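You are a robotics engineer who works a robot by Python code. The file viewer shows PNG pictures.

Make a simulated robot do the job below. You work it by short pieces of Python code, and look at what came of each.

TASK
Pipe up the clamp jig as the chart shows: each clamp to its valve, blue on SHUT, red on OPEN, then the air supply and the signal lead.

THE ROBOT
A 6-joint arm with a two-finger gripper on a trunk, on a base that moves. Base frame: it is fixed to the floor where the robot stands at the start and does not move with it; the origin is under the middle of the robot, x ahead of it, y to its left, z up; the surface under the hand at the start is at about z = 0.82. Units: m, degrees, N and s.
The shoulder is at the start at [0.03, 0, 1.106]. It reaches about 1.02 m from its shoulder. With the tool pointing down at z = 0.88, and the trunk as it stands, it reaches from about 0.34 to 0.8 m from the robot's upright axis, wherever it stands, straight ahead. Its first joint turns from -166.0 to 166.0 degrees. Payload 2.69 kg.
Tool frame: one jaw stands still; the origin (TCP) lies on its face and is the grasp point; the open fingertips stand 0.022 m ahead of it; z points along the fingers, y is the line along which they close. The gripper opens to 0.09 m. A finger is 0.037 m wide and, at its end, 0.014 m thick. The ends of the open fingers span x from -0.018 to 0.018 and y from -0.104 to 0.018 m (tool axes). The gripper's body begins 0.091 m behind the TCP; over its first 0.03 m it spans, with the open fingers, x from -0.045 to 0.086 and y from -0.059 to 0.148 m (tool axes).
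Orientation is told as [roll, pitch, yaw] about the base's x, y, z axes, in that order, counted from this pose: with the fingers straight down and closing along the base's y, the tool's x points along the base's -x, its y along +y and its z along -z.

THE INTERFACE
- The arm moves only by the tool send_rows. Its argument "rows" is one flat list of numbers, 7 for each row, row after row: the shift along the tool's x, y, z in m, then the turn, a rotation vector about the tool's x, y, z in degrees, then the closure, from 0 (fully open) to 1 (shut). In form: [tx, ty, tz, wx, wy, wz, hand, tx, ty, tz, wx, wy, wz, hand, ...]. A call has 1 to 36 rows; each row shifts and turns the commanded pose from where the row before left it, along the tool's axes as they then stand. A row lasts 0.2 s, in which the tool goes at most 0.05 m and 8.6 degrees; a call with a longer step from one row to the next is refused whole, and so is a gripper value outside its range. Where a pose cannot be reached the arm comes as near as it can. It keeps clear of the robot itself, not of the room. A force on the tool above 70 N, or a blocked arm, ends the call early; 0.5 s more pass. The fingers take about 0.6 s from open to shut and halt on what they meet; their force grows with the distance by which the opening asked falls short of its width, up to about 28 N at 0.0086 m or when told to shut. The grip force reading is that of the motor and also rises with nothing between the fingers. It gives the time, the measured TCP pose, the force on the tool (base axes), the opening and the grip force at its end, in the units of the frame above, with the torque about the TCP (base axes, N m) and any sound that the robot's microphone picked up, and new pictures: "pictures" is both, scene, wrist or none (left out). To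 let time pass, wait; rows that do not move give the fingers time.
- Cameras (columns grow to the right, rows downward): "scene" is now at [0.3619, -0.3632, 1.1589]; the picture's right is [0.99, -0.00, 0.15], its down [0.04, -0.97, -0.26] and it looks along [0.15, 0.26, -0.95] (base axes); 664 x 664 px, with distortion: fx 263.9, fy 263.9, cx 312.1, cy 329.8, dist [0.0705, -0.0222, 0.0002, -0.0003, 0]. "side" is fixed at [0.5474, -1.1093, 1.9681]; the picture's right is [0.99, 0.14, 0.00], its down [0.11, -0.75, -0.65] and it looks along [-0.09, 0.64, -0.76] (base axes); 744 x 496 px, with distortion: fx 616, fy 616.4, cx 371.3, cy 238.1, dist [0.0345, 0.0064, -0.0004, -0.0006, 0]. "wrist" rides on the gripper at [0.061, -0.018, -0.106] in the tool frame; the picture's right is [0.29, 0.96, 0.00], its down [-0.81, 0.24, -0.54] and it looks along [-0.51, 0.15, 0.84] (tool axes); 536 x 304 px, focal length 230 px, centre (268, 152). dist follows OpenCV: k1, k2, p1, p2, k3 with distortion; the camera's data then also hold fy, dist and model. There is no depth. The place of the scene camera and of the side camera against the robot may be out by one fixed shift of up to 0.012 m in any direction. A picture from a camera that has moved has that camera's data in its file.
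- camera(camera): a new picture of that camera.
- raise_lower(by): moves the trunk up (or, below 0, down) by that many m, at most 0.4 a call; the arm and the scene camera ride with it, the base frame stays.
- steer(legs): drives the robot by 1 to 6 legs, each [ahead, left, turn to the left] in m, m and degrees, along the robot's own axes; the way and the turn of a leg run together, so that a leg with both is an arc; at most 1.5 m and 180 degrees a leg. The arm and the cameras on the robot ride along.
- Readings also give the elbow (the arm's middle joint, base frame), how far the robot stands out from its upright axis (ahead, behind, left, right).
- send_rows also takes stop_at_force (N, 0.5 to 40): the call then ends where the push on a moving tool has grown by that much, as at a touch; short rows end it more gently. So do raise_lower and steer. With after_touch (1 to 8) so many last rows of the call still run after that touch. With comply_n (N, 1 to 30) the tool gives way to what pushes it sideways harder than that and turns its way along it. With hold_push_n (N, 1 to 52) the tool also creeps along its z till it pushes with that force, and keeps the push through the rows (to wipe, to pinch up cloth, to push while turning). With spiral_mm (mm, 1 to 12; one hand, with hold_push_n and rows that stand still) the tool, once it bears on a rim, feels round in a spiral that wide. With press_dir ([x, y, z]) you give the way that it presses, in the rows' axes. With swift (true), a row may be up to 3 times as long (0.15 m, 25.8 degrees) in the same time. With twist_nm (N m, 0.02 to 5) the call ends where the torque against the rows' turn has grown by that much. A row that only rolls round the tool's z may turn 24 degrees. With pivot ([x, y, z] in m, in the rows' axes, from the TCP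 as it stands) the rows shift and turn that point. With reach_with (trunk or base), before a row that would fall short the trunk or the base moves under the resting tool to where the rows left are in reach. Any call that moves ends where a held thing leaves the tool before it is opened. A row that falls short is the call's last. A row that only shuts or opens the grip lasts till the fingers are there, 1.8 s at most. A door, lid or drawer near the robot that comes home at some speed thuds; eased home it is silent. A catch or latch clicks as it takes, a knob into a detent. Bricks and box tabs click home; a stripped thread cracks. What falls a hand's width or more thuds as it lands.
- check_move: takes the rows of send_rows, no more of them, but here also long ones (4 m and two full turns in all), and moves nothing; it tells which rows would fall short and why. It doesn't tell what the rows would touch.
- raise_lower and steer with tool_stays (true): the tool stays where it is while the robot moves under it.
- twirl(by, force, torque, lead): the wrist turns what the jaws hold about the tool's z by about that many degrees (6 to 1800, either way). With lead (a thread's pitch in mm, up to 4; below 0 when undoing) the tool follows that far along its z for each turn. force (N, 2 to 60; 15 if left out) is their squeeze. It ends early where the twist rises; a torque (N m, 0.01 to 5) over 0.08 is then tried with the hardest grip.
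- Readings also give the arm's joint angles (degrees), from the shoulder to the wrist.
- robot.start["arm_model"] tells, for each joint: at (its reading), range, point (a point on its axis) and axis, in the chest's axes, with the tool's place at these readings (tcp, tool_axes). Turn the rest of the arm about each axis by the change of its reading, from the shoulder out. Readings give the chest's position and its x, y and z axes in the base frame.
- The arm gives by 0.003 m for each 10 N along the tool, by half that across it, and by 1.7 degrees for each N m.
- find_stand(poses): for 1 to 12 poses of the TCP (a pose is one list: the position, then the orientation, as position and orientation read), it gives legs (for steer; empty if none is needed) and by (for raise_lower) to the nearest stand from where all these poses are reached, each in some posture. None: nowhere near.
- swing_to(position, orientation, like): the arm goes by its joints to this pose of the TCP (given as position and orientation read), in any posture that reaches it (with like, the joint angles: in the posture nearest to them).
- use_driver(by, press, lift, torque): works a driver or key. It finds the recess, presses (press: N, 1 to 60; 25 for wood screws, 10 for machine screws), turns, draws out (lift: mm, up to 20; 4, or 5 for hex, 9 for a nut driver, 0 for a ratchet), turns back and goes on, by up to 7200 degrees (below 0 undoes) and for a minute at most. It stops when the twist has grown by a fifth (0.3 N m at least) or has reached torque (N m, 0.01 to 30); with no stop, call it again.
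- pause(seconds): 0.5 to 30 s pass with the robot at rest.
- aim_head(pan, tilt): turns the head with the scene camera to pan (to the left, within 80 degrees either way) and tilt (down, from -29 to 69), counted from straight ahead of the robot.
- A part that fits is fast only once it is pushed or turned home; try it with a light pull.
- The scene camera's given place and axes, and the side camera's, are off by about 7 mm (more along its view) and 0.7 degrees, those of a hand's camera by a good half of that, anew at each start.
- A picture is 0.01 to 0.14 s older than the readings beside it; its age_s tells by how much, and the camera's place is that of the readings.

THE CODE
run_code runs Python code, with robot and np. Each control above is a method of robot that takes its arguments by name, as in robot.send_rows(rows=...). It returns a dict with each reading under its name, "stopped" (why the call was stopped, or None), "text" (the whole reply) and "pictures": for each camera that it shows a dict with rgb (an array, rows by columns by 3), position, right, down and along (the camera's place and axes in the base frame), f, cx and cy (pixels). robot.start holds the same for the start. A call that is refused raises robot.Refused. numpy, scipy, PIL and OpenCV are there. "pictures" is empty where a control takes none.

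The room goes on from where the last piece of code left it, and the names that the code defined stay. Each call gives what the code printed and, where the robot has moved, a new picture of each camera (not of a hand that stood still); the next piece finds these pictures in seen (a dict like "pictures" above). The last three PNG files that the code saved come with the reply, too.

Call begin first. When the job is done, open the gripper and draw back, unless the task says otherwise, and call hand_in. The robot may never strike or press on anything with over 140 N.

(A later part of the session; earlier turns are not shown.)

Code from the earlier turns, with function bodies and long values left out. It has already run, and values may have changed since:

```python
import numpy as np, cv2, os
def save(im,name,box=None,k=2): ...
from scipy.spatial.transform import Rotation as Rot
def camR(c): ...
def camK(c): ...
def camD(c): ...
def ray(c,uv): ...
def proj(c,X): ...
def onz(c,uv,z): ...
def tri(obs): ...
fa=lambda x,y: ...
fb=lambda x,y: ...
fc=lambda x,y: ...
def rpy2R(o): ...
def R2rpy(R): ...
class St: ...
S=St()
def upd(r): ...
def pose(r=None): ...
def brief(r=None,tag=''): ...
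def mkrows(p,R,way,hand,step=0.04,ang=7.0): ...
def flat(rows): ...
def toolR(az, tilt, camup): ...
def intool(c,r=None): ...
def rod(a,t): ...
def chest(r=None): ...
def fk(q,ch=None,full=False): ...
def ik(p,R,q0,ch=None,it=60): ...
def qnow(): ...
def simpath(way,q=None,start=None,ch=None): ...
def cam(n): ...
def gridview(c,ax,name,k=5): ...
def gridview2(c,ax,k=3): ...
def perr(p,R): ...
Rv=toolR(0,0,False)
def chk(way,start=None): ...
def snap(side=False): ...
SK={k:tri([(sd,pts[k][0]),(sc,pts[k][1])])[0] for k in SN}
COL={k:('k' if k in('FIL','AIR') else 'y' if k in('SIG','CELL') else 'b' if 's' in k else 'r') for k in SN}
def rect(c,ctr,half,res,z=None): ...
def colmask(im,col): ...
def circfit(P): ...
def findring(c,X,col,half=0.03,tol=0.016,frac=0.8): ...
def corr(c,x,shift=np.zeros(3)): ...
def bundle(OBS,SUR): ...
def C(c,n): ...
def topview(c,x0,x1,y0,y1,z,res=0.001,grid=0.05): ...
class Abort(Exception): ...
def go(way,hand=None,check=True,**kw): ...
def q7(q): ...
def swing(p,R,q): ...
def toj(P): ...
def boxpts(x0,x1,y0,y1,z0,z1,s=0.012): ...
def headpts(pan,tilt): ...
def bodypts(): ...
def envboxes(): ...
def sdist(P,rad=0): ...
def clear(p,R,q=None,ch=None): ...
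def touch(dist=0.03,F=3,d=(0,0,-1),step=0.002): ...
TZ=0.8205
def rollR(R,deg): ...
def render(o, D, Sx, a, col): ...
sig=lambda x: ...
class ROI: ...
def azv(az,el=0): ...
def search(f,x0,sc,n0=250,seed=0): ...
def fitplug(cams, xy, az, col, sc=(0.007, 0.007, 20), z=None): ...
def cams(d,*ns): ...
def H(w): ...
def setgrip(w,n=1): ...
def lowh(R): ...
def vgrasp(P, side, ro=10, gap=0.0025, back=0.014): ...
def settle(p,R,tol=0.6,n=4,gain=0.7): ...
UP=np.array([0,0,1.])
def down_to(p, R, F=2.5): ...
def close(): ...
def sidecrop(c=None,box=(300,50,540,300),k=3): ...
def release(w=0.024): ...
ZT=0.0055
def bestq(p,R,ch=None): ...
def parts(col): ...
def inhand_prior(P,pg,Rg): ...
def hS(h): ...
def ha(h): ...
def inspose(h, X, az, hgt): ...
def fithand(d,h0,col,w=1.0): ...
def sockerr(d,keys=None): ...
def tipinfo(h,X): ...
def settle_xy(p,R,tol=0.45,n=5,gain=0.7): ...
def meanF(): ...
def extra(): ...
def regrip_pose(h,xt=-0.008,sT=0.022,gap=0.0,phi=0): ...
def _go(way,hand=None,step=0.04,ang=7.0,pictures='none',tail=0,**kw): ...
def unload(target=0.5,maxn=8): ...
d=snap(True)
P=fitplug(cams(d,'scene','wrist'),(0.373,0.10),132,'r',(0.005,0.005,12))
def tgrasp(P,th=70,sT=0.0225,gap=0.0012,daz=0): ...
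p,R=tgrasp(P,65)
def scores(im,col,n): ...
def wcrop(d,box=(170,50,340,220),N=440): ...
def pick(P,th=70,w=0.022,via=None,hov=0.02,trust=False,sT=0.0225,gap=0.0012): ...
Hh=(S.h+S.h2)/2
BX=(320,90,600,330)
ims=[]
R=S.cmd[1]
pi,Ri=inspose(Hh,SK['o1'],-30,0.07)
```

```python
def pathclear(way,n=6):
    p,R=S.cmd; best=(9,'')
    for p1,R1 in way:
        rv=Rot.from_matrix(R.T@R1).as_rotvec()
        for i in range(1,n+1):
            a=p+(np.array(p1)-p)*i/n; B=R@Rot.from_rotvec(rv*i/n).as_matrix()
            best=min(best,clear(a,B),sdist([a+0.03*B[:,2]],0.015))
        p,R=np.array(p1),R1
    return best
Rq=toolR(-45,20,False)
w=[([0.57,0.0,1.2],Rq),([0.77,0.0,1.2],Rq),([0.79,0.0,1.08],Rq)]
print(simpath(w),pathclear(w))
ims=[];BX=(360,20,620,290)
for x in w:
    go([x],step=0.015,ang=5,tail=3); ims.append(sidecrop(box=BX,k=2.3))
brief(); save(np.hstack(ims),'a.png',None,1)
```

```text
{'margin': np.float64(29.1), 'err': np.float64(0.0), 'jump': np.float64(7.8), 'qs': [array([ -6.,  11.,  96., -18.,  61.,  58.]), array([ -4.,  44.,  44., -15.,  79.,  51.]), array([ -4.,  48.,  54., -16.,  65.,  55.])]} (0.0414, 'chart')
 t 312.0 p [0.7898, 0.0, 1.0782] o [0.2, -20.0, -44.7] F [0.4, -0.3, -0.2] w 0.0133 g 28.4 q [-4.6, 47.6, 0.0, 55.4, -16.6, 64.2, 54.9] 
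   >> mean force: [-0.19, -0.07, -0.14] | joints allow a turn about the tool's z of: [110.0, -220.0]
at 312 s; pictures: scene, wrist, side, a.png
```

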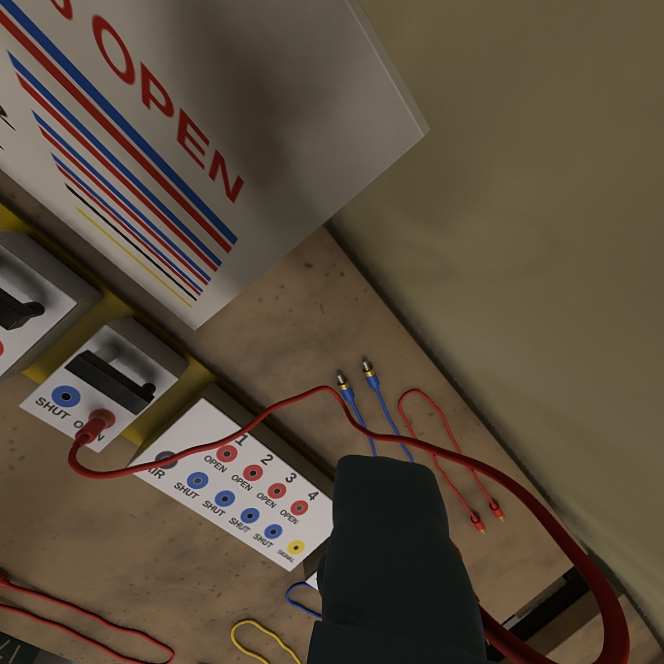

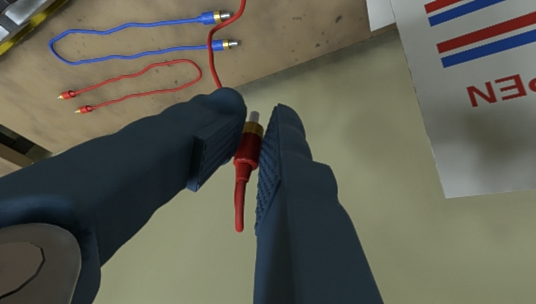

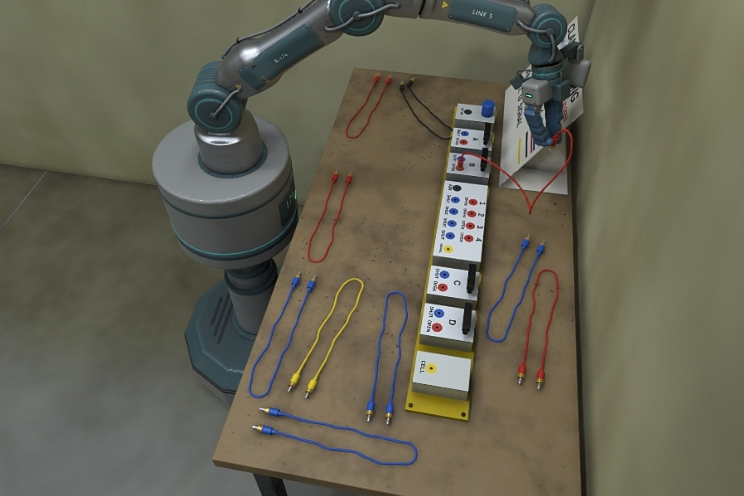

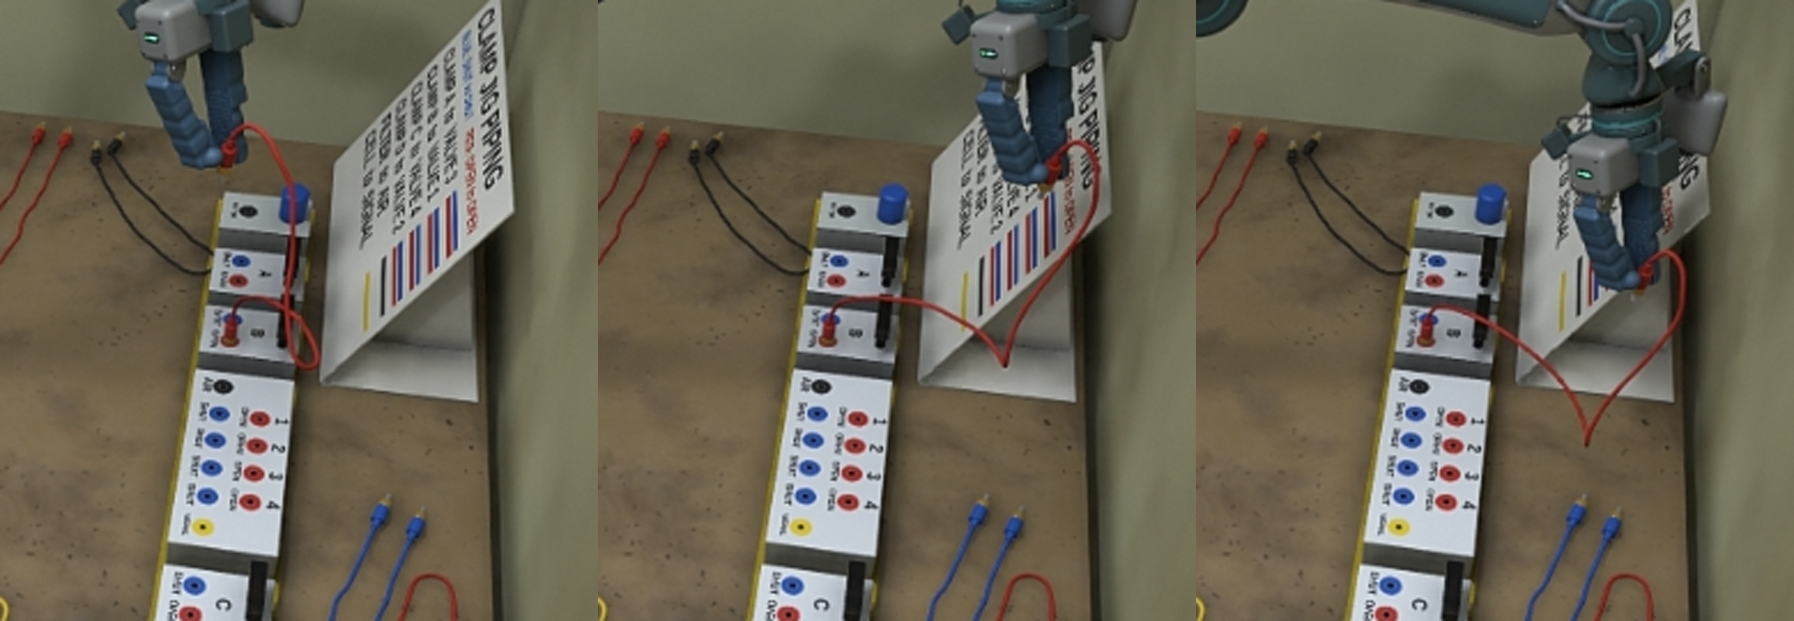

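```python
def hover(k,az,h,hgt=0.005,pre=0.045,via=None):
    p,R=inspose(h,SK[k],az,hgt); w=(via or [])+[(p+pre*UP,R)]
    print('clear',pathclear(w),clear(p-(hgt+0.01)*UP,R))
    go(w,step=0.015,ang=5); d=snap(); print(sockerr(d))
    go([(p,R)],step=0.008,stop_at_force=4)
    if S.r['stopped']: brief(); raise Abort('touch on the way down')
    settle(p,R,n=1); settle_xy(p,R); d=snap(True); print('tip',tipinfo(h,SK[k]),meanF(),S.r['joint angles'])
    p,R=pose(); ro=ROI(C(d['wrist'],'wrist'),'wrist',p+R@hS(h),S.col,0.034)
    save(np.hstack([ro.show(p+R@hS(h),R@ha(h)),wcrop(d,(195,70,315,190)),cv2.resize(d['wrist']['rgb'],(776,440))]),'a.png',None,1)
    S.k=k; S.az=az; S.h=h
pi,Ri=inspose(Hh,SK['o1'],-5,0.05)
hover('o1',-5,Hh,via=[([0.73,-0.01,1.01],toolR(-25,24,False))])
```

```text
clear (0.0422, 'jig') (0.0429, 'barB')
{'wrist': [('AIR', array([-0.1, -0.7])), ('o1', array([-0.2, -0.5])), ('o2', array([-0.2, -0.7])), ('o3', array([-0.2, -0.6]))], 'scene': [('Bs', array([ 0.1, -0.1])), ('AIR', array([ 0.1, -0.2])), ('s1', array([-0.2, -0.1])), ('s2', array([-0.2, -0.2])), ('s3', array([-0.2, -0.1])), ('o1', array([-0.4,  0. ]))]}
tip [-0.3 -0.2  3.7] [-0.22  0.18 -0.2 ] [1.4, 33.8, 0.0, 113.5, -11.5, 7.5, 14.5]
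at 321 s; pictures: scene, wrist, side, a.png
```

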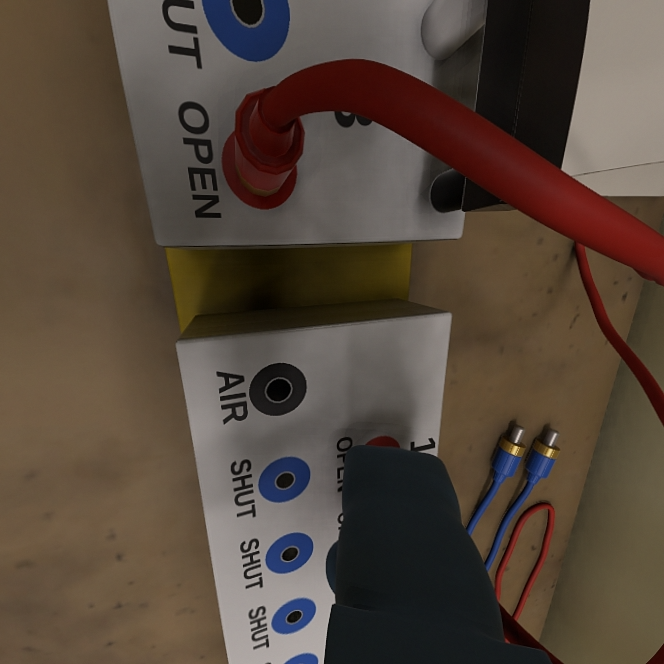

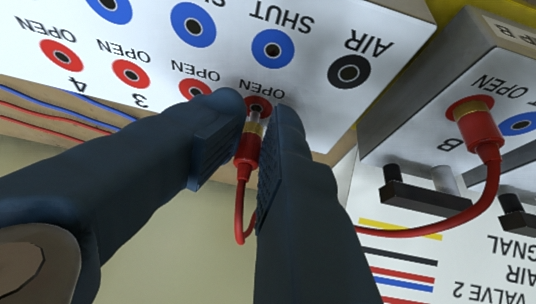

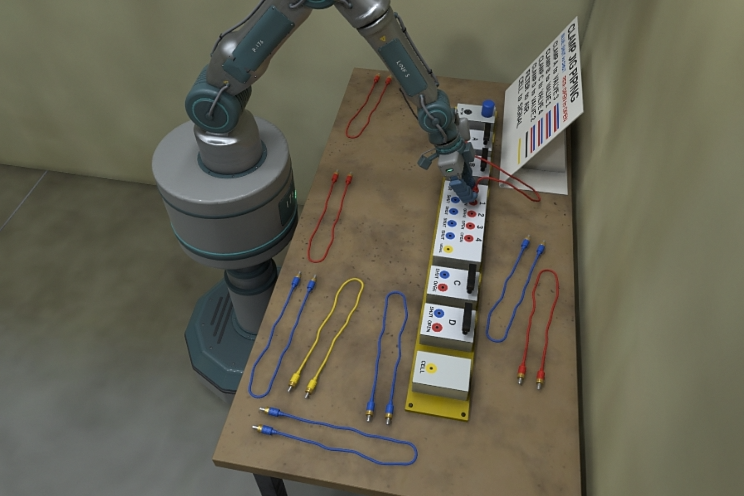

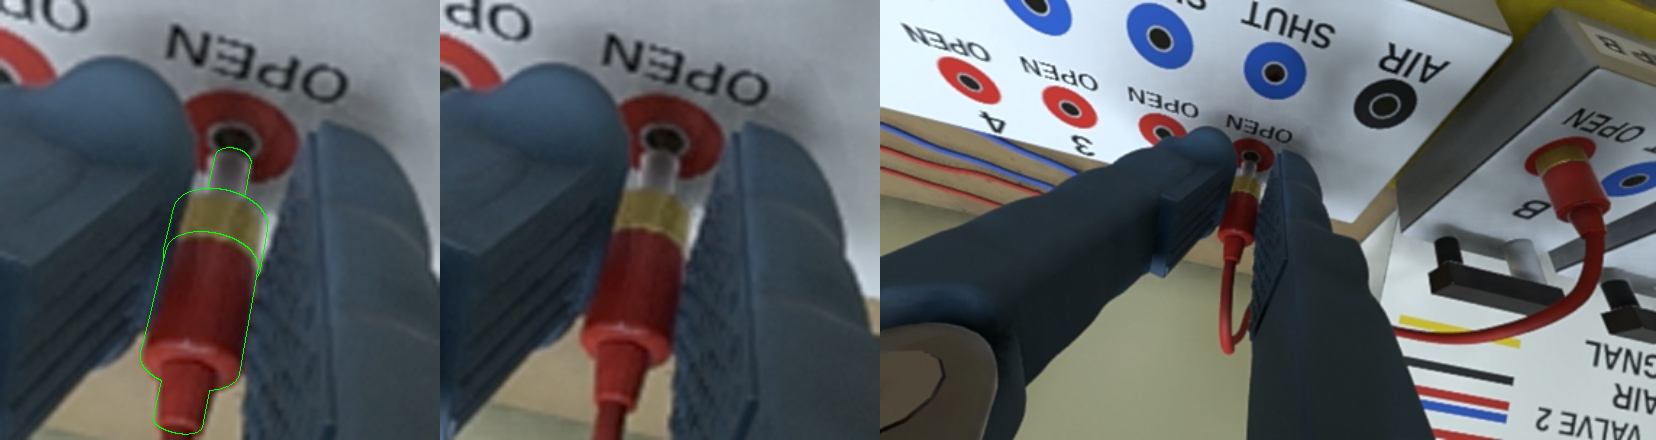

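```python
def tipclear(): return round((S.r['position'][2]-lowh(pose()[1])-0.8714)*1000,1)
def heard(): return [l for l in S.r['text'].split('\n') if l.startswith('heard')]
def insert1():
    k,h=S.k,S.h; log=[]; S.snapped=False
    for i in range(22):
        r=_go([(S.cmd[0]-0.0015*UP,S.cmd[1])],step=0.0015,tail=2); t=tipinfo(h,SK[k]); F=meanF(); log.append((t[2],F[2].round(1)))
        if heard(): print(heard(),t); S.snapped|='snap' in heard()[0]
        if r['stopped']: brief(); return False
        if F[2]>5 and t[2]>-2.5: print('rim',t,F,log); return False
        if np.hypot(F[0],F[1])>3.5 and t[2]<-1.5:
            _go([(S.cmd[0]+np.r_[F[:2],0]*0.00012,S.cmd[1])])
        if tipclear()<1.9 or F[2]>13: break
    print('in',t,F,'tipclear',tipclear(),' '.join('%.1f/%.1f'%x for x in log))
    return t[2]<-4.5
def seat(xt=-0.008,phi=0,wopen=0.019):
    k,h=S.k,S.h
    unload(1.0); pr,Rr,h2=regrip_pose(h,xt,0.0215,phi=phi); y=Rr[:,1]
    release(wopen); S.cmd=S.cmd
    e=perr(*S.cmd)[0]/1000
    go([(S.cmd[0]+0.0008*y+0.001*UP,S.cmd[1]),(pr+0.0008*y,Rr)],step=0.003,ang=3,stop_at_force=7)
    if S.r['stopped']: brief(); raise Abort('touch in regrip')
    settle(pr+0.0003*y,Rr,0.8,3); d=snap(); close(); S.h=h2
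    print('regrip',tipinfo(h2,SK[k]),meanF(),S.r['width'],S.r['gripper_force'])
    if S.r['width']<0.011: save(wcrop(d),'a.png'); raise Abort('no plug in the grip')
    return push(d)
def push(d=None,Fmax=20):
    k,h2=S.k,S.h; log=[]
    for i in range(14):
        r=_go([(S.cmd[0]-0.002*UP,S.cmd[1])],step=0.002,tail=2); t=tipinfo(h2,SK[k]); F=meanF(); log.append((t[2],F[2].round(1)))
        if heard(): print(heard(),t); S.snapped|='snap' in heard()[0]
        if r['stopped'] or F[2]>Fmax or tipclear()<1: break
    print('push',t,F,'tipclear',tipclear(),' '.join('%.1f/%.1f'%x for x in log))
    f=unload(-5); t2=tipinfo(h2,SK[k]); print('pull',f,t2,heard()); unload(1.5); e=snap()
    save(np.hstack([wcrop(x,(195,70,315,190)) for x in(d,e) if x]),'a.png',None,1)
    return S.snapped and t[2]<-12 and t2[2]<-12
DONE=['Bo']
def letgo(w=0.02,up=0.08,back=0.015):
    release(w); p,R=S.cmd; p=p+0.0012*R[:,1]
    go([(p,R),(p+0.03*UP,R)],step=0.008,stop_at_force=7)
    if S.r['stopped']: brief(); raise Abort('caught on the way up')
    go([(p+up*UP+back*R[:,0],R)],step=0.015); DONE.append(S.k); print(DONE,S.r['force'],heard())
if insert1():
    if seat(): letgo()
```

```text
in [-0.3 -0.6 -7. ] [-3.25  0.27  5.75] tipclear 1.3 3.7/-0.4 2.2/-0.4 0.3/-0.1 -0.0/-0.0 -2.6/1.0 -2.8/2.8 -3.9/4.0 -5.3/2.9 -7.0/5.8
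regrip [-0.2 -0.3 -7.7] [ 0.1   0.04 -0.21] 0.0132 27.2
['heard: snap'] [  1.2  -0.4 -12.2]
push [  1.1  -1.  -14.8] [-9.21 -2.92 26.31] tipclear 2.6 -7.4/-0.1 -7.6/4.0 -10.0/7.2 -8.2/9.6 -9.9/12.0 -12.2/10.0 -14.5/10.9 -14.7/14.8 -14.7/19.3 -14.8/26.3
pull [ 1.06 -4.85 -4.96] [  0.7  -0.6 -13.4] []
['Bo', 'o1'] [0.0, -0.9, -0.5] []
at 354 s; pictures: scene, wrist, side, a.png
```

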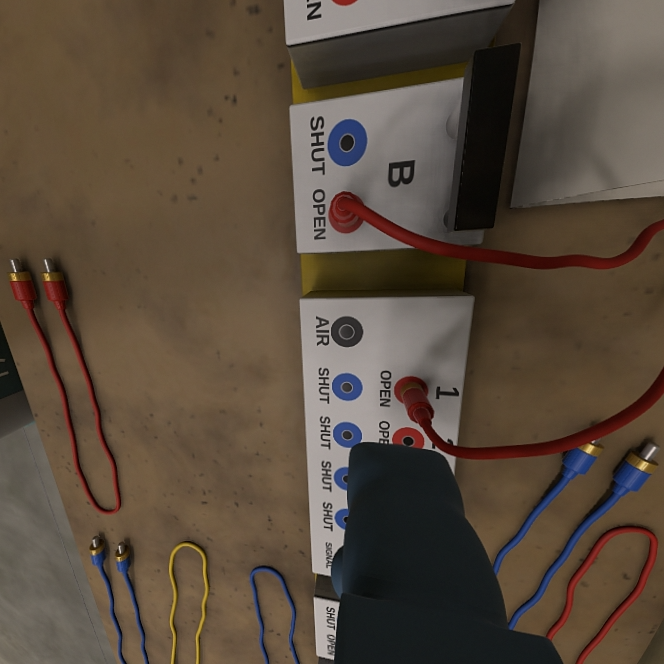

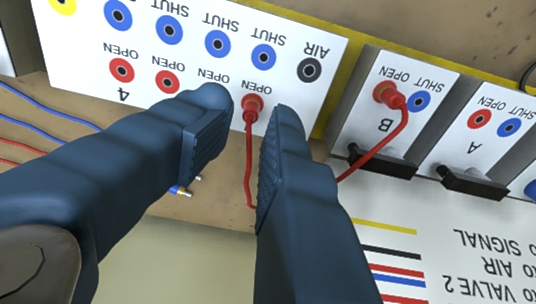

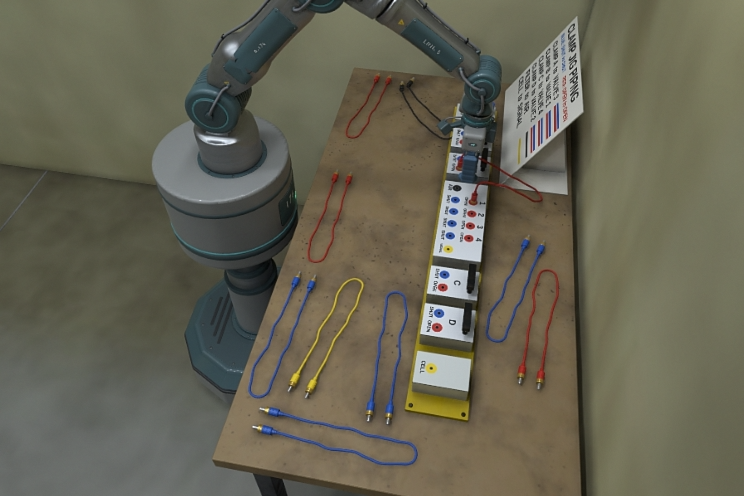

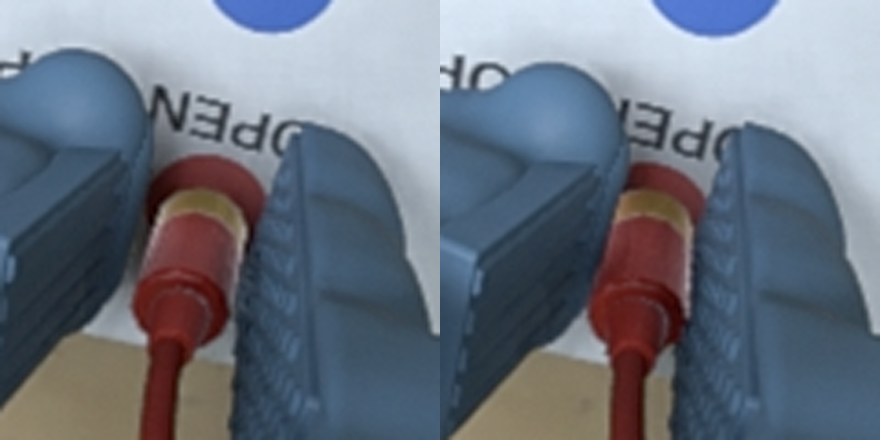

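```python
def seatfit(d,k,ns=('wrist','scene')):
    out=[];ims=[]
    for n in ns:
        c=C(d[n],n); ro=ROI(c,n,SK[k]+0.014*UP,COL[k],0.026)
        x=search(lambda x:ro.score(SK[k]+x,-UP)-8*((x[:2]/0.0005)**2).sum(),[0,0,0],[0.001,0.001,0.004],100)
        out.append((n,(x*1000).round(1))); ims.append(ro.show(SK[k],-UP,330))
    print(k,out); return np.hstack(ims)
go([([0.56,0.0,0.975],toolR(0,35,False))]) if False else None
go([([0.60,0.04,1.0],toolR(-5,0,False)),([0.55,0.04,0.93],toolR(-5,0,False))],hand=H(0.06)); d=snap(); 
save(np.vstack([seatfit(d,'o1'),seatfit(d,'Bo')]),'a.png',None,1.5)
```

```text
o1 [('wrist', array([0.4, 0.5, 1.2])), ('scene', array([0.5, 0.4, 1.8]))]
Bo [('wrist', array([-0.2,  0. , -6.7])), ('scene', array([ 0. , -0.4,  0.4]))]
at 356 s; pictures: scene, wrist, side, a.png
```

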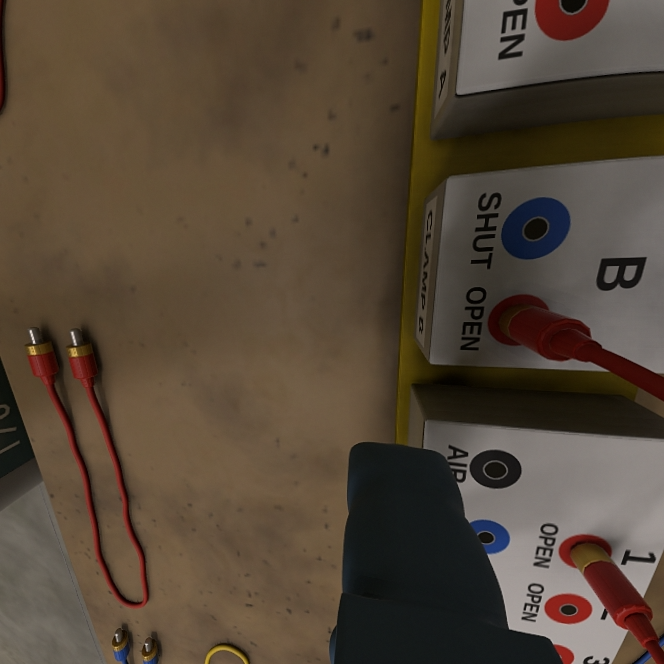

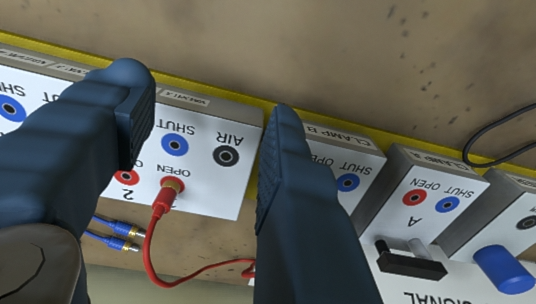

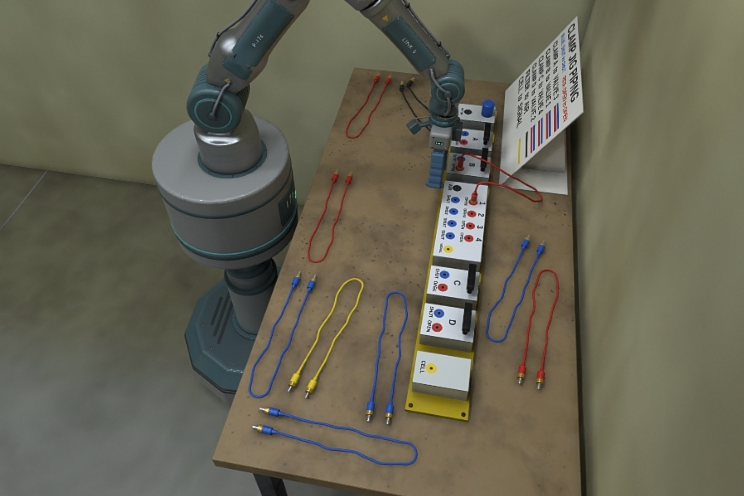

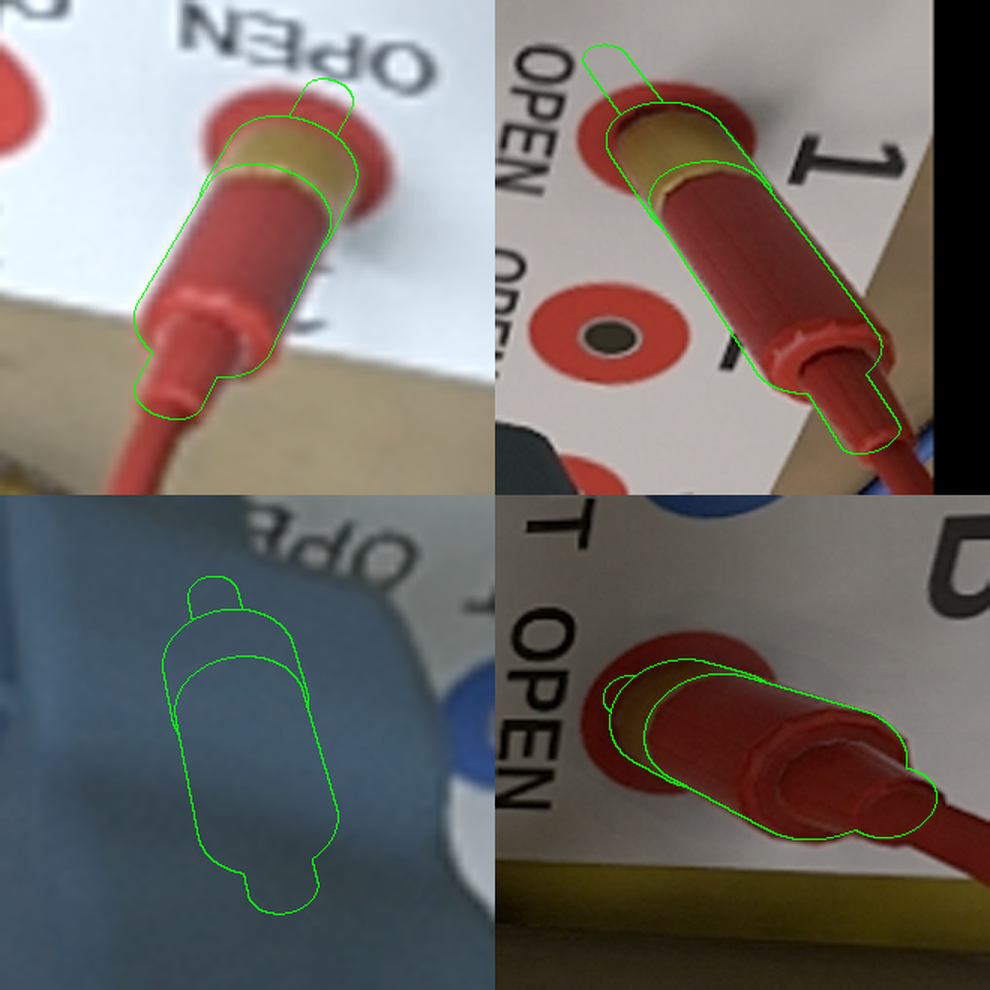

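```python
def push(d=None,Fmax=17):
    k,h2=S.k,S.h; log=[]
    for i in range(14):
        r=_go([(S.cmd[0]-0.002*UP,S.cmd[1])],step=0.002,tail=2); t=tipinfo(h2,SK[k]); F=meanF(); log.append((t[2],F[2].round(1)))
        if heard(): print(heard(),t); S.snapped|='snap' in heard()[0]
        if np.hypot(F[0],F[1])>4: _go([(S.cmd[0]+np.r_[F[:2],0]*0.00012,S.cmd[1])])
        if r['stopped'] or F[2]>Fmax or tipclear()<1: break
    print('push',t,F,'tipclear',tipclear(),' '.join('%.1f/%.1f'%x for x in log))
    f=unload(4); t2=tipinfo(h2,SK[k]); print('eased',f,t2,heard()); e=snap()
    save(np.hstack([wcrop(x,(195,70,315,190)) for x in(d,e) if x]),'a.png',None,1)
    return S.snapped and t[2]<-12 and F[2]>Fmax
def repush(k,az,out=0.0015,xt=-0.008):
    R=toolR(az,0,False); h=np.array([xt,-0.0079,ZT+0.0215,90,0]); p=SK[k]+out*UP-R@hS(h); y=R[:,1]
    S.k=k;S.h=h;S.snapped=True
    a=p+0.002*y+0.012*R[:,0]
    go([(a+0.07*UP,R)],hand=H(0.021)); go([(a+0.004*UP,R)],step=0.008,stop_at_force=5)
    if S.r['stopped']: brief(); raise Abort('touch')
    settle(a+0.004*UP,R,1,2); go([(p+0.0008*y,R)],step=0.003,stop_at_force=5); settle(p+0.0003*y,R,0.8,3); d=snap(); close()
    print('regrip',tipinfo(h,SK[k]),meanF(),S.r['width'])
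    return push(d)
go([([0.55,0.02,0.99],S.cmd[1])])
DONE.pop(); ok=repush('o1',-5); letgo()
go([([0.55,0.04,0.99],toolR(-5,0,False)),([0.55,0.04,0.93],toolR(-5,0,False))],hand=H(0.06)); d=snap(); 
save(seatfit(d,'o1'),'a.png',None,1.5)
```

```text
regrip [  0.8   0.4 -11. ] [-0.21 -0.29  0.38] 0.0134
push [  1.3  -0.1 -13.1] [-4.86 -0.06 18.01] tipclear 4.4 -11.0/3.3 -11.1/7.4 -13.0/9.5 -13.0/14.0 -13.1/18.0
eased [-0.22 -0.7   5.33] [  1.4  -0.1 -13.2] []
['Bo', 'o1'] [-0.6, 0.8, 0.2] []
o1 [('wrist', array([ 0.2, -0. ,  0. ])), ('scene', array([ 0.1, -0.1,  0.3]))]
at 380 s; pictures: scene, wrist, side, a.png
```

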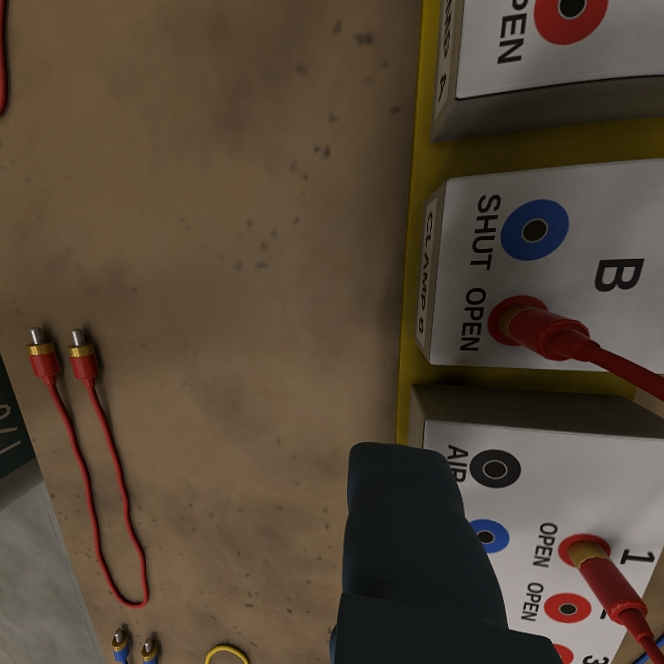

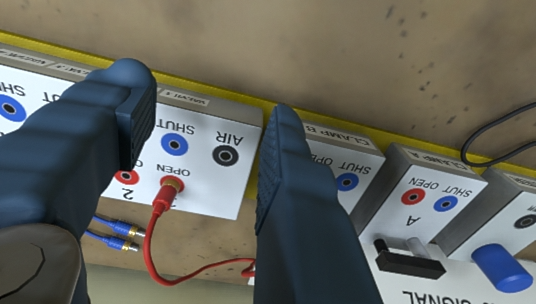

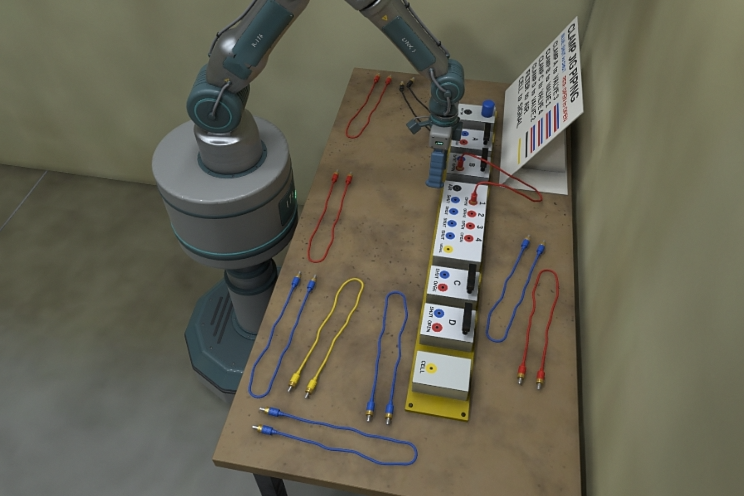

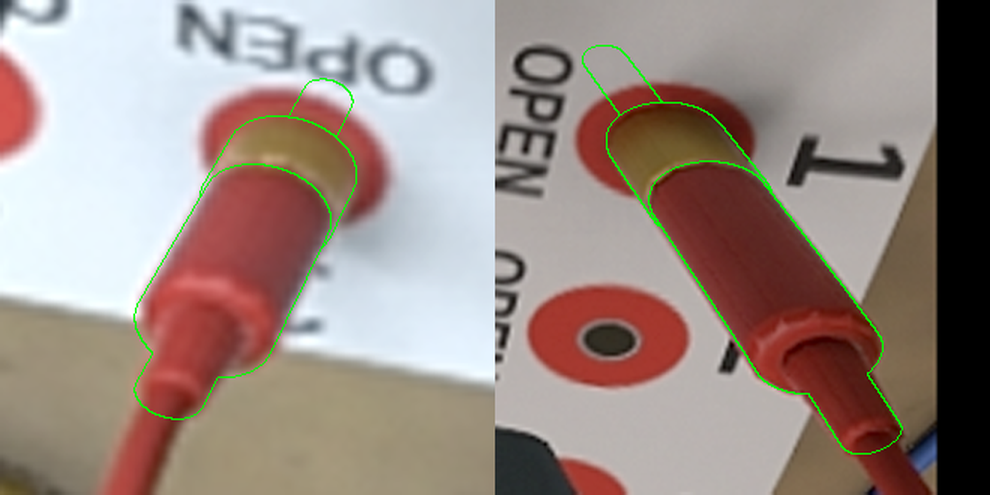

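```python
w=[([0.55,0.0,1.02],Rv),([0.74,-0.21,1.0],Rv)]; print(pathclear(w),simpath(w))
go(w); d=snap(); brief()
B4=fitplug(cams(d,'scene'),(0.778,-0.11),72,'b',(0.008,0.008,15)); B4r=fitplug(cams(d,'scene'),(0.813,-0.123),72,'b',(0.008,0.008,15))
print(B4['S'],B4['az'],B4['q'],B4r['S'],B4r['az'])
p,R=vgrasp(B4,+1,ro=13); q=bestq(p,R); print(p,q,clear(p,R,q),sdist(headpts(10,40)@R.T+p))
save(np.hstack([B4['img'],B4r['img']]),'a.png',None,1)
```

```text
(0.0304, 'jig') {'margin': np.float64(38.4), 'err': np.float64(0.0), 'jump': np.float64(7.2), 'qs': [array([  0.,  24., 105.,   0.,  51.,  -0.]), array([ 17.,  58.,  45.,   0.,  77., -17.])]}
 t 383.7 p [0.7416, -0.2107, 1.0006] o [-0.1, 0.0, -0.1] F [0.5, 0.5, 0.0] w 0.0596 g 0.1 q [16.5, 57.4, 0.0, 46.0, 0.0, 76.2, -16.3] 
   >> mean force: [0.01, 0.24, 0.11] | joints allow a turn about the tool's z of: [180.0, -150.0]
[ 0.7816 -0.0942  0.8279] 70.1100783476009 [0.56] [ 0.8175 -0.1067  0.8279] 70.53229827744262
[ 0.7831 -0.1096  0.8419] [  7.5488  62.394   62.9809  -3.9948  41.8736 105.0331] (0.0199, 'wall') (0.0346, 'wall')
at 384 s; pictures: scene, wrist, side, a.png
```

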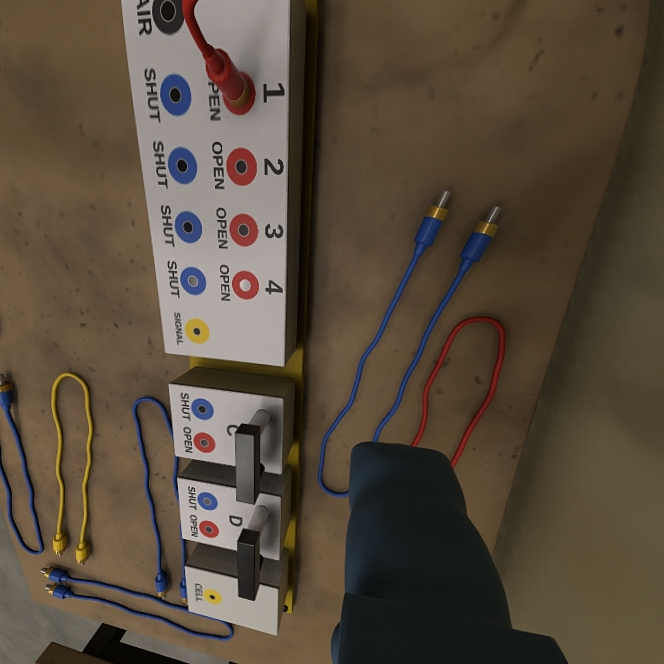

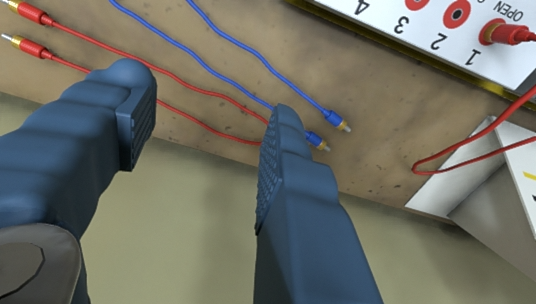

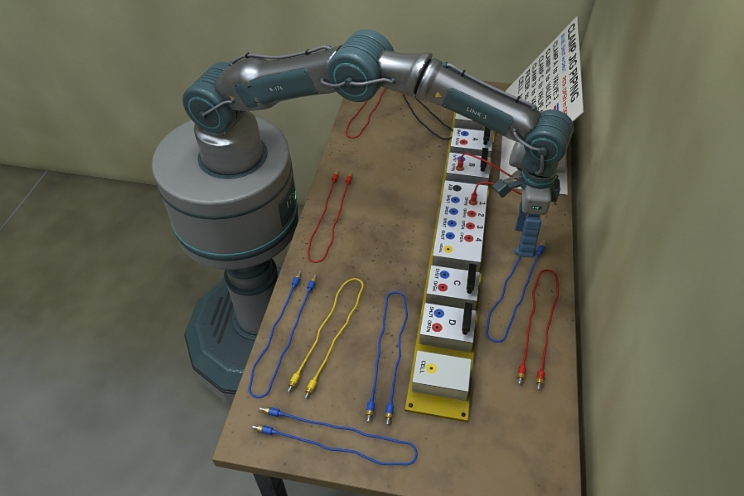

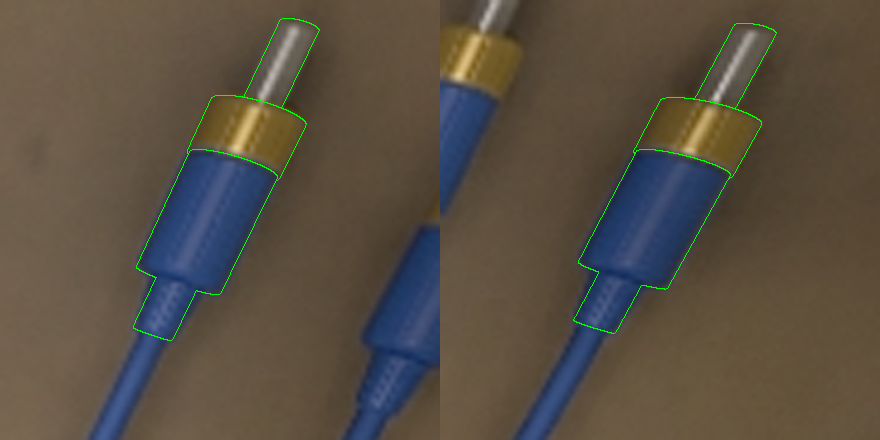

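```python
def vpick(P,side,ro=10,via=None,w=0.023,back=0.014,gap=0.0025,chkfit=True):
    p,R=vgrasp(P,side,ro,gap,back); way=(via or [])+[(p+0.08*UP,R)]
    c=min(pathclear(way),clear(p,R,bestq(p,R))); print('vpick',p,c)
    if c[0]<0.004: raise Abort('clearance')
    go(way,hand=H(w)); go([(p+0.022*UP,R)],step=0.01,stop_at_force=6)
    if S.r['stopped']: brief(); raise Abort('touch on the way down')
    settle(p+0.022*UP,R,n=2); d=snap()
    Px=fitplug(cams(d,'wrist'),P['mid'],P['az'],P['col'],(0.005,0.005,10)); dv=(Px['S']-P['S'])*1000; S.Px=Px
    print('refit',dv.round(1),round(Px['az']-P['az'],1),Px['q'])
    if chkfit and (np.linalg.norm(dv)>3 or abs(Px['az']-P['az'])>7):
        save(np.hstack([Px['img'],wcrop(d)]),'a.png',None,1.3); raise Abort('plug moved or bad fit')
    ok=down_to(p,R,3)
    if ok and pose()[0][2]-p[2]>0.0012:
        _go([(S.cmd[0]-0.004*UP,S.cmd[1])],step=0.001,stop_at_force=3.5); print('  again dz',round((pose()[0][2]-p[2])*1000,1))
    e=snap()
    if not ok or pose()[0][2]-p[2]>0.003:
        save(np.hstack([Px['img'],wcrop(e)]),'a.png',None,1.3); raise Abort('not down')
    close(); S.zg=pose()[0][2]; go([(S.cmd[0]+0.025*UP,S.cmd[1])],step=0.01); f=snap(); print('width',S.r['width'],S.r['gripper_force'])
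    save(np.hstack([Px['img'],wcrop(e),wcrop(f)]),'a.png',None,1)
upd(robot.aim_head(pan=10,tilt=35))
vpick(B4,+1,13,via=[([0.70,-0.14,1.02],Rv),([0.72,-0.12,1.02],R)])
```

```text
vpick [ 0.7831 -0.1096  0.8419] (0.0313, 'wall')
refit [-0.8 -0.9  0. ] 0.6 [0.25]
down: dz 0.8 xy err [-1.2  0.1] F [0.6, 0.1, 2.3] True
width 0.0118 26.2
at 402 s; pictures: scene, wrist, side, a.png
```

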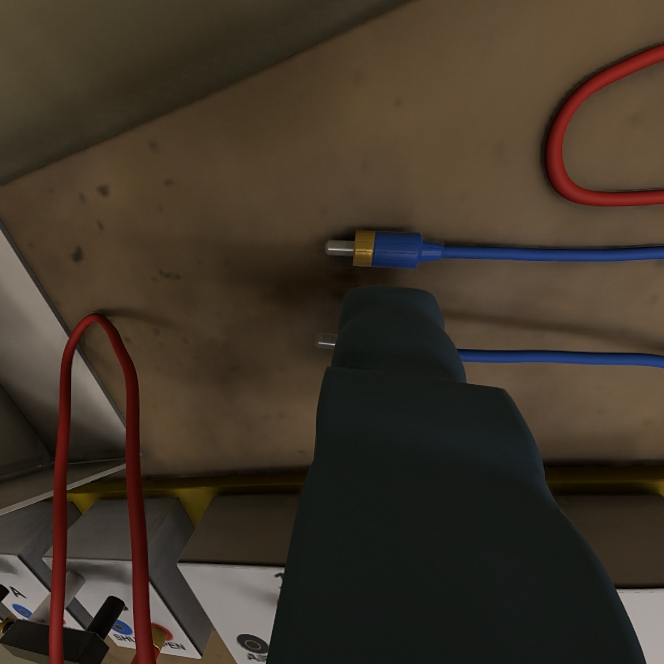

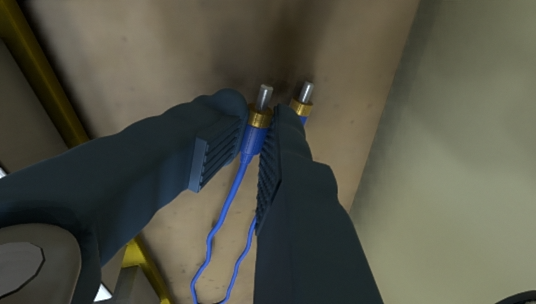

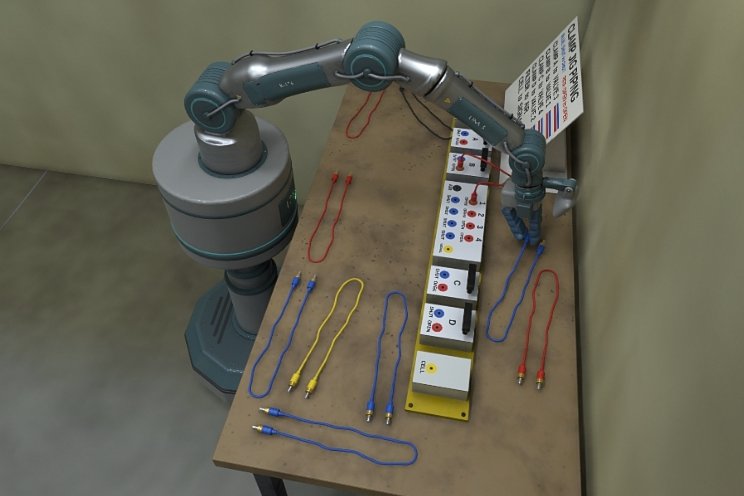

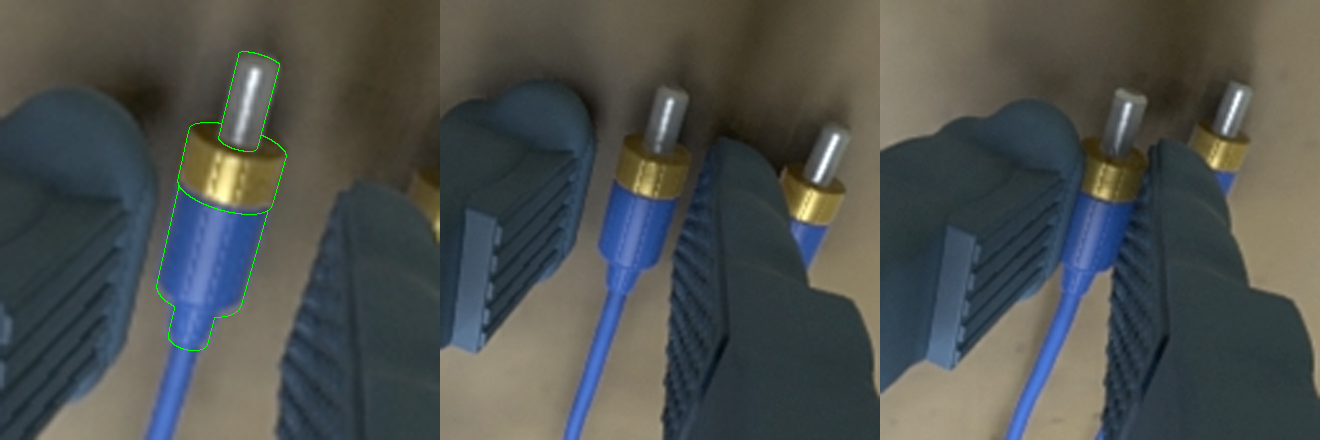

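```python
Rb=lambda az,ro:rollR(toolR(az,0,True),-ro)
w=[([0.76,-0.18,1.05],Rb(75,15)),([0.76,-0.21,1.25],Rb(80,35)),([0.76,-0.2,1.42],Rb(80,55)),([0.74,-0.19,1.56],Rb(80,65))]
print(pathclear(w),simpath(w))
ims=[];BX=(400,0,660,400)
for x in w:
    go([x],step=0.012,ang=4,tail=3); ims.append(sidecrop(box=BX,k=1.8))
brief(); save(np.hstack(ims),'a.png',None,1)
```

```text
(0.0333, 'table') {'margin': np.float64(38.8), 'err': np.float64(0.0), 'jump': np.float64(3.2), 'qs': [array([14., 46., 62., -0., 57., 91.]), array([18., 31., 63.,  6., 51., 80.]), array([17., 23., 59.,  9., 44., 79.]), array([17., 23., 41.,  9., 51., 82.])]}
 t 417.9 p [0.7393, -0.1896, 1.5574] o [65.1, 0.1, -99.8] F [0.9, -0.3, -1.3] w 0.0118 g 26.6 q [17.1, 22.7, 0.0, 41.9, 8.6, 50.5, 81.6] 
   >> mean force: [-0.34, 0.44, -0.08] | joints allow a turn about the tool's z of: [90.0, -250.0]
at 418 s; pictures: scene, wrist, side, a.png
```

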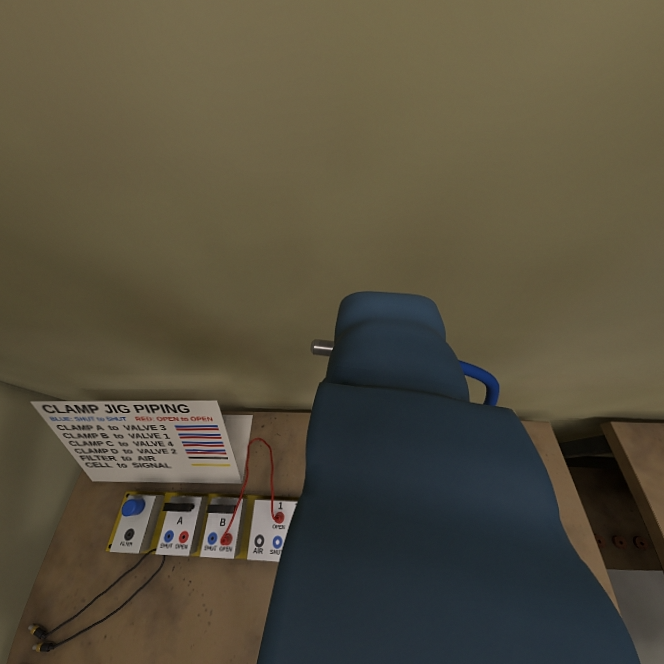

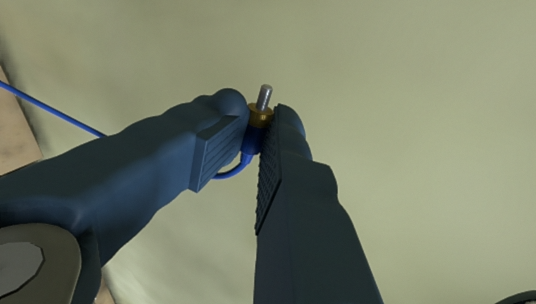

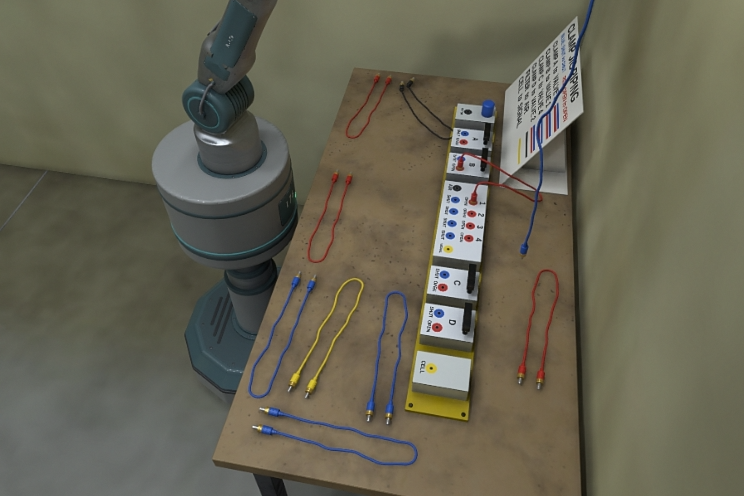

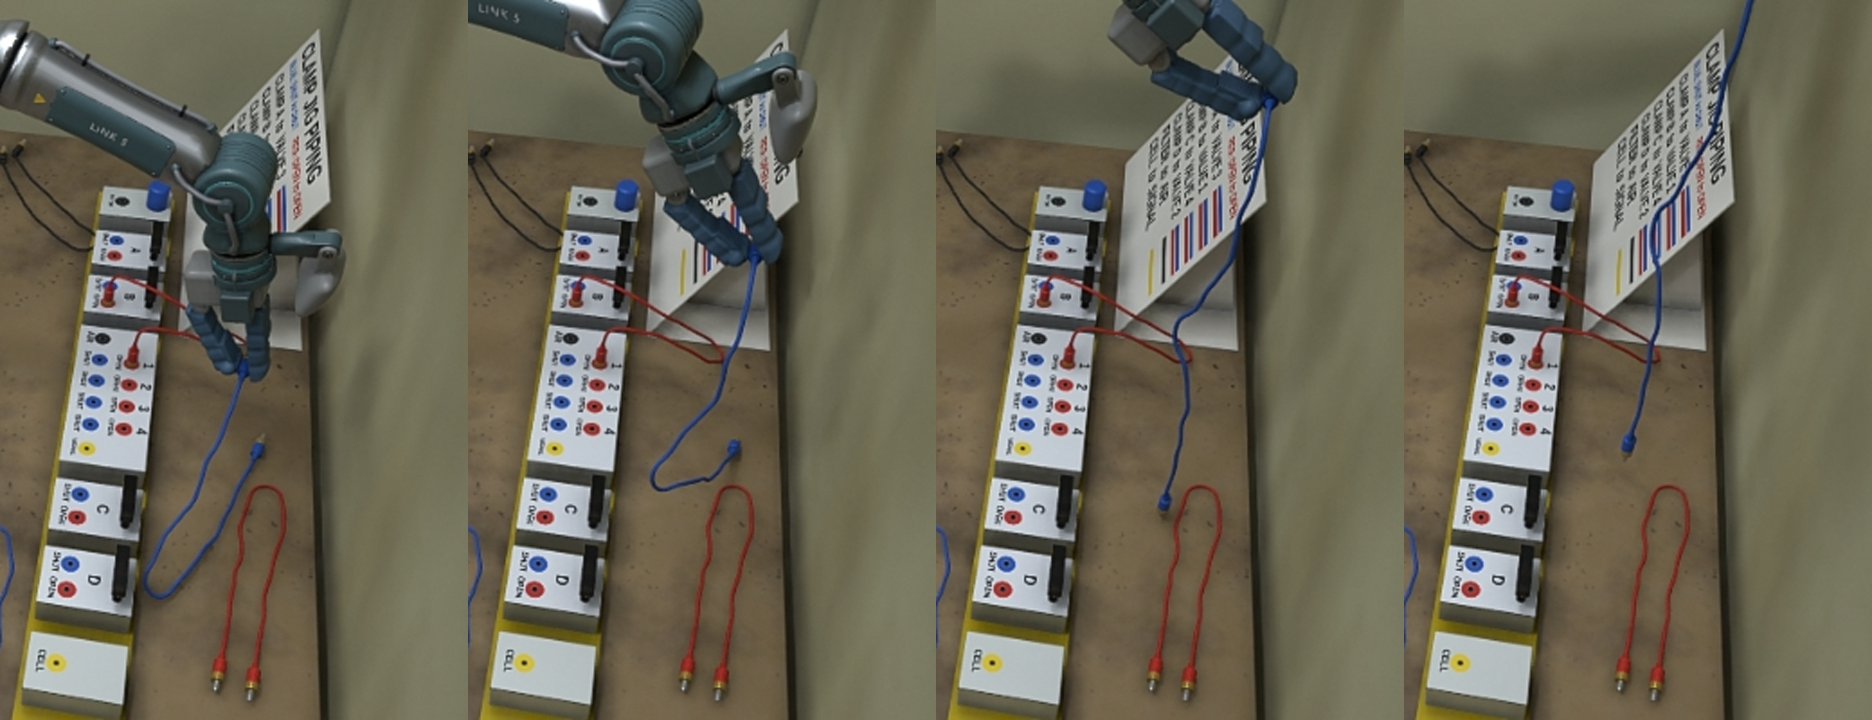

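```python
w=[([0.60,-0.12,1.56],Rb(85,55)),([0.44,0.0,1.54],Rb(88,40)),([0.44,0.14,1.43],Rb(88,25))]
print(pathclear(w),simpath(w))
go(w,step=0.012,ang=4,tail=3); upd(robot.aim_head(pan=10,tilt=10)); upd(robot.pause(seconds=2)); d=snap(True); brief()
save(d['side']['rgb'],'a.png',(280,0,540,300),3)
```

```text
(0.1381, 'wall') {'margin': np.float64(33.0), 'err': np.float64(0.0), 'jump': np.float64(3.8), 'qs': [array([16.,  3., 63., 10., 60., 79.]), array([ -1., -13.,  75.,  -2.,  78.,  92.]), array([-25.,  -7.,  83., -11.,  82., 116.])]}
 t 436.3 p [0.4389, 0.1377, 1.4256] o [25.4, 0.0, -91.6] F [-0.3, 0.3, -0.2] w 0.0118 g 26.1 q [-24.8, -8.2, 0.0, 84.2, -11.2, 81.1, 116.0] 
   >> mean force: [0.04, 0.11, -0.16] | joints allow a turn about the tool's z of: [50.0, -280.0]
at 436 s; pictures: scene, wrist, side, a.png
```

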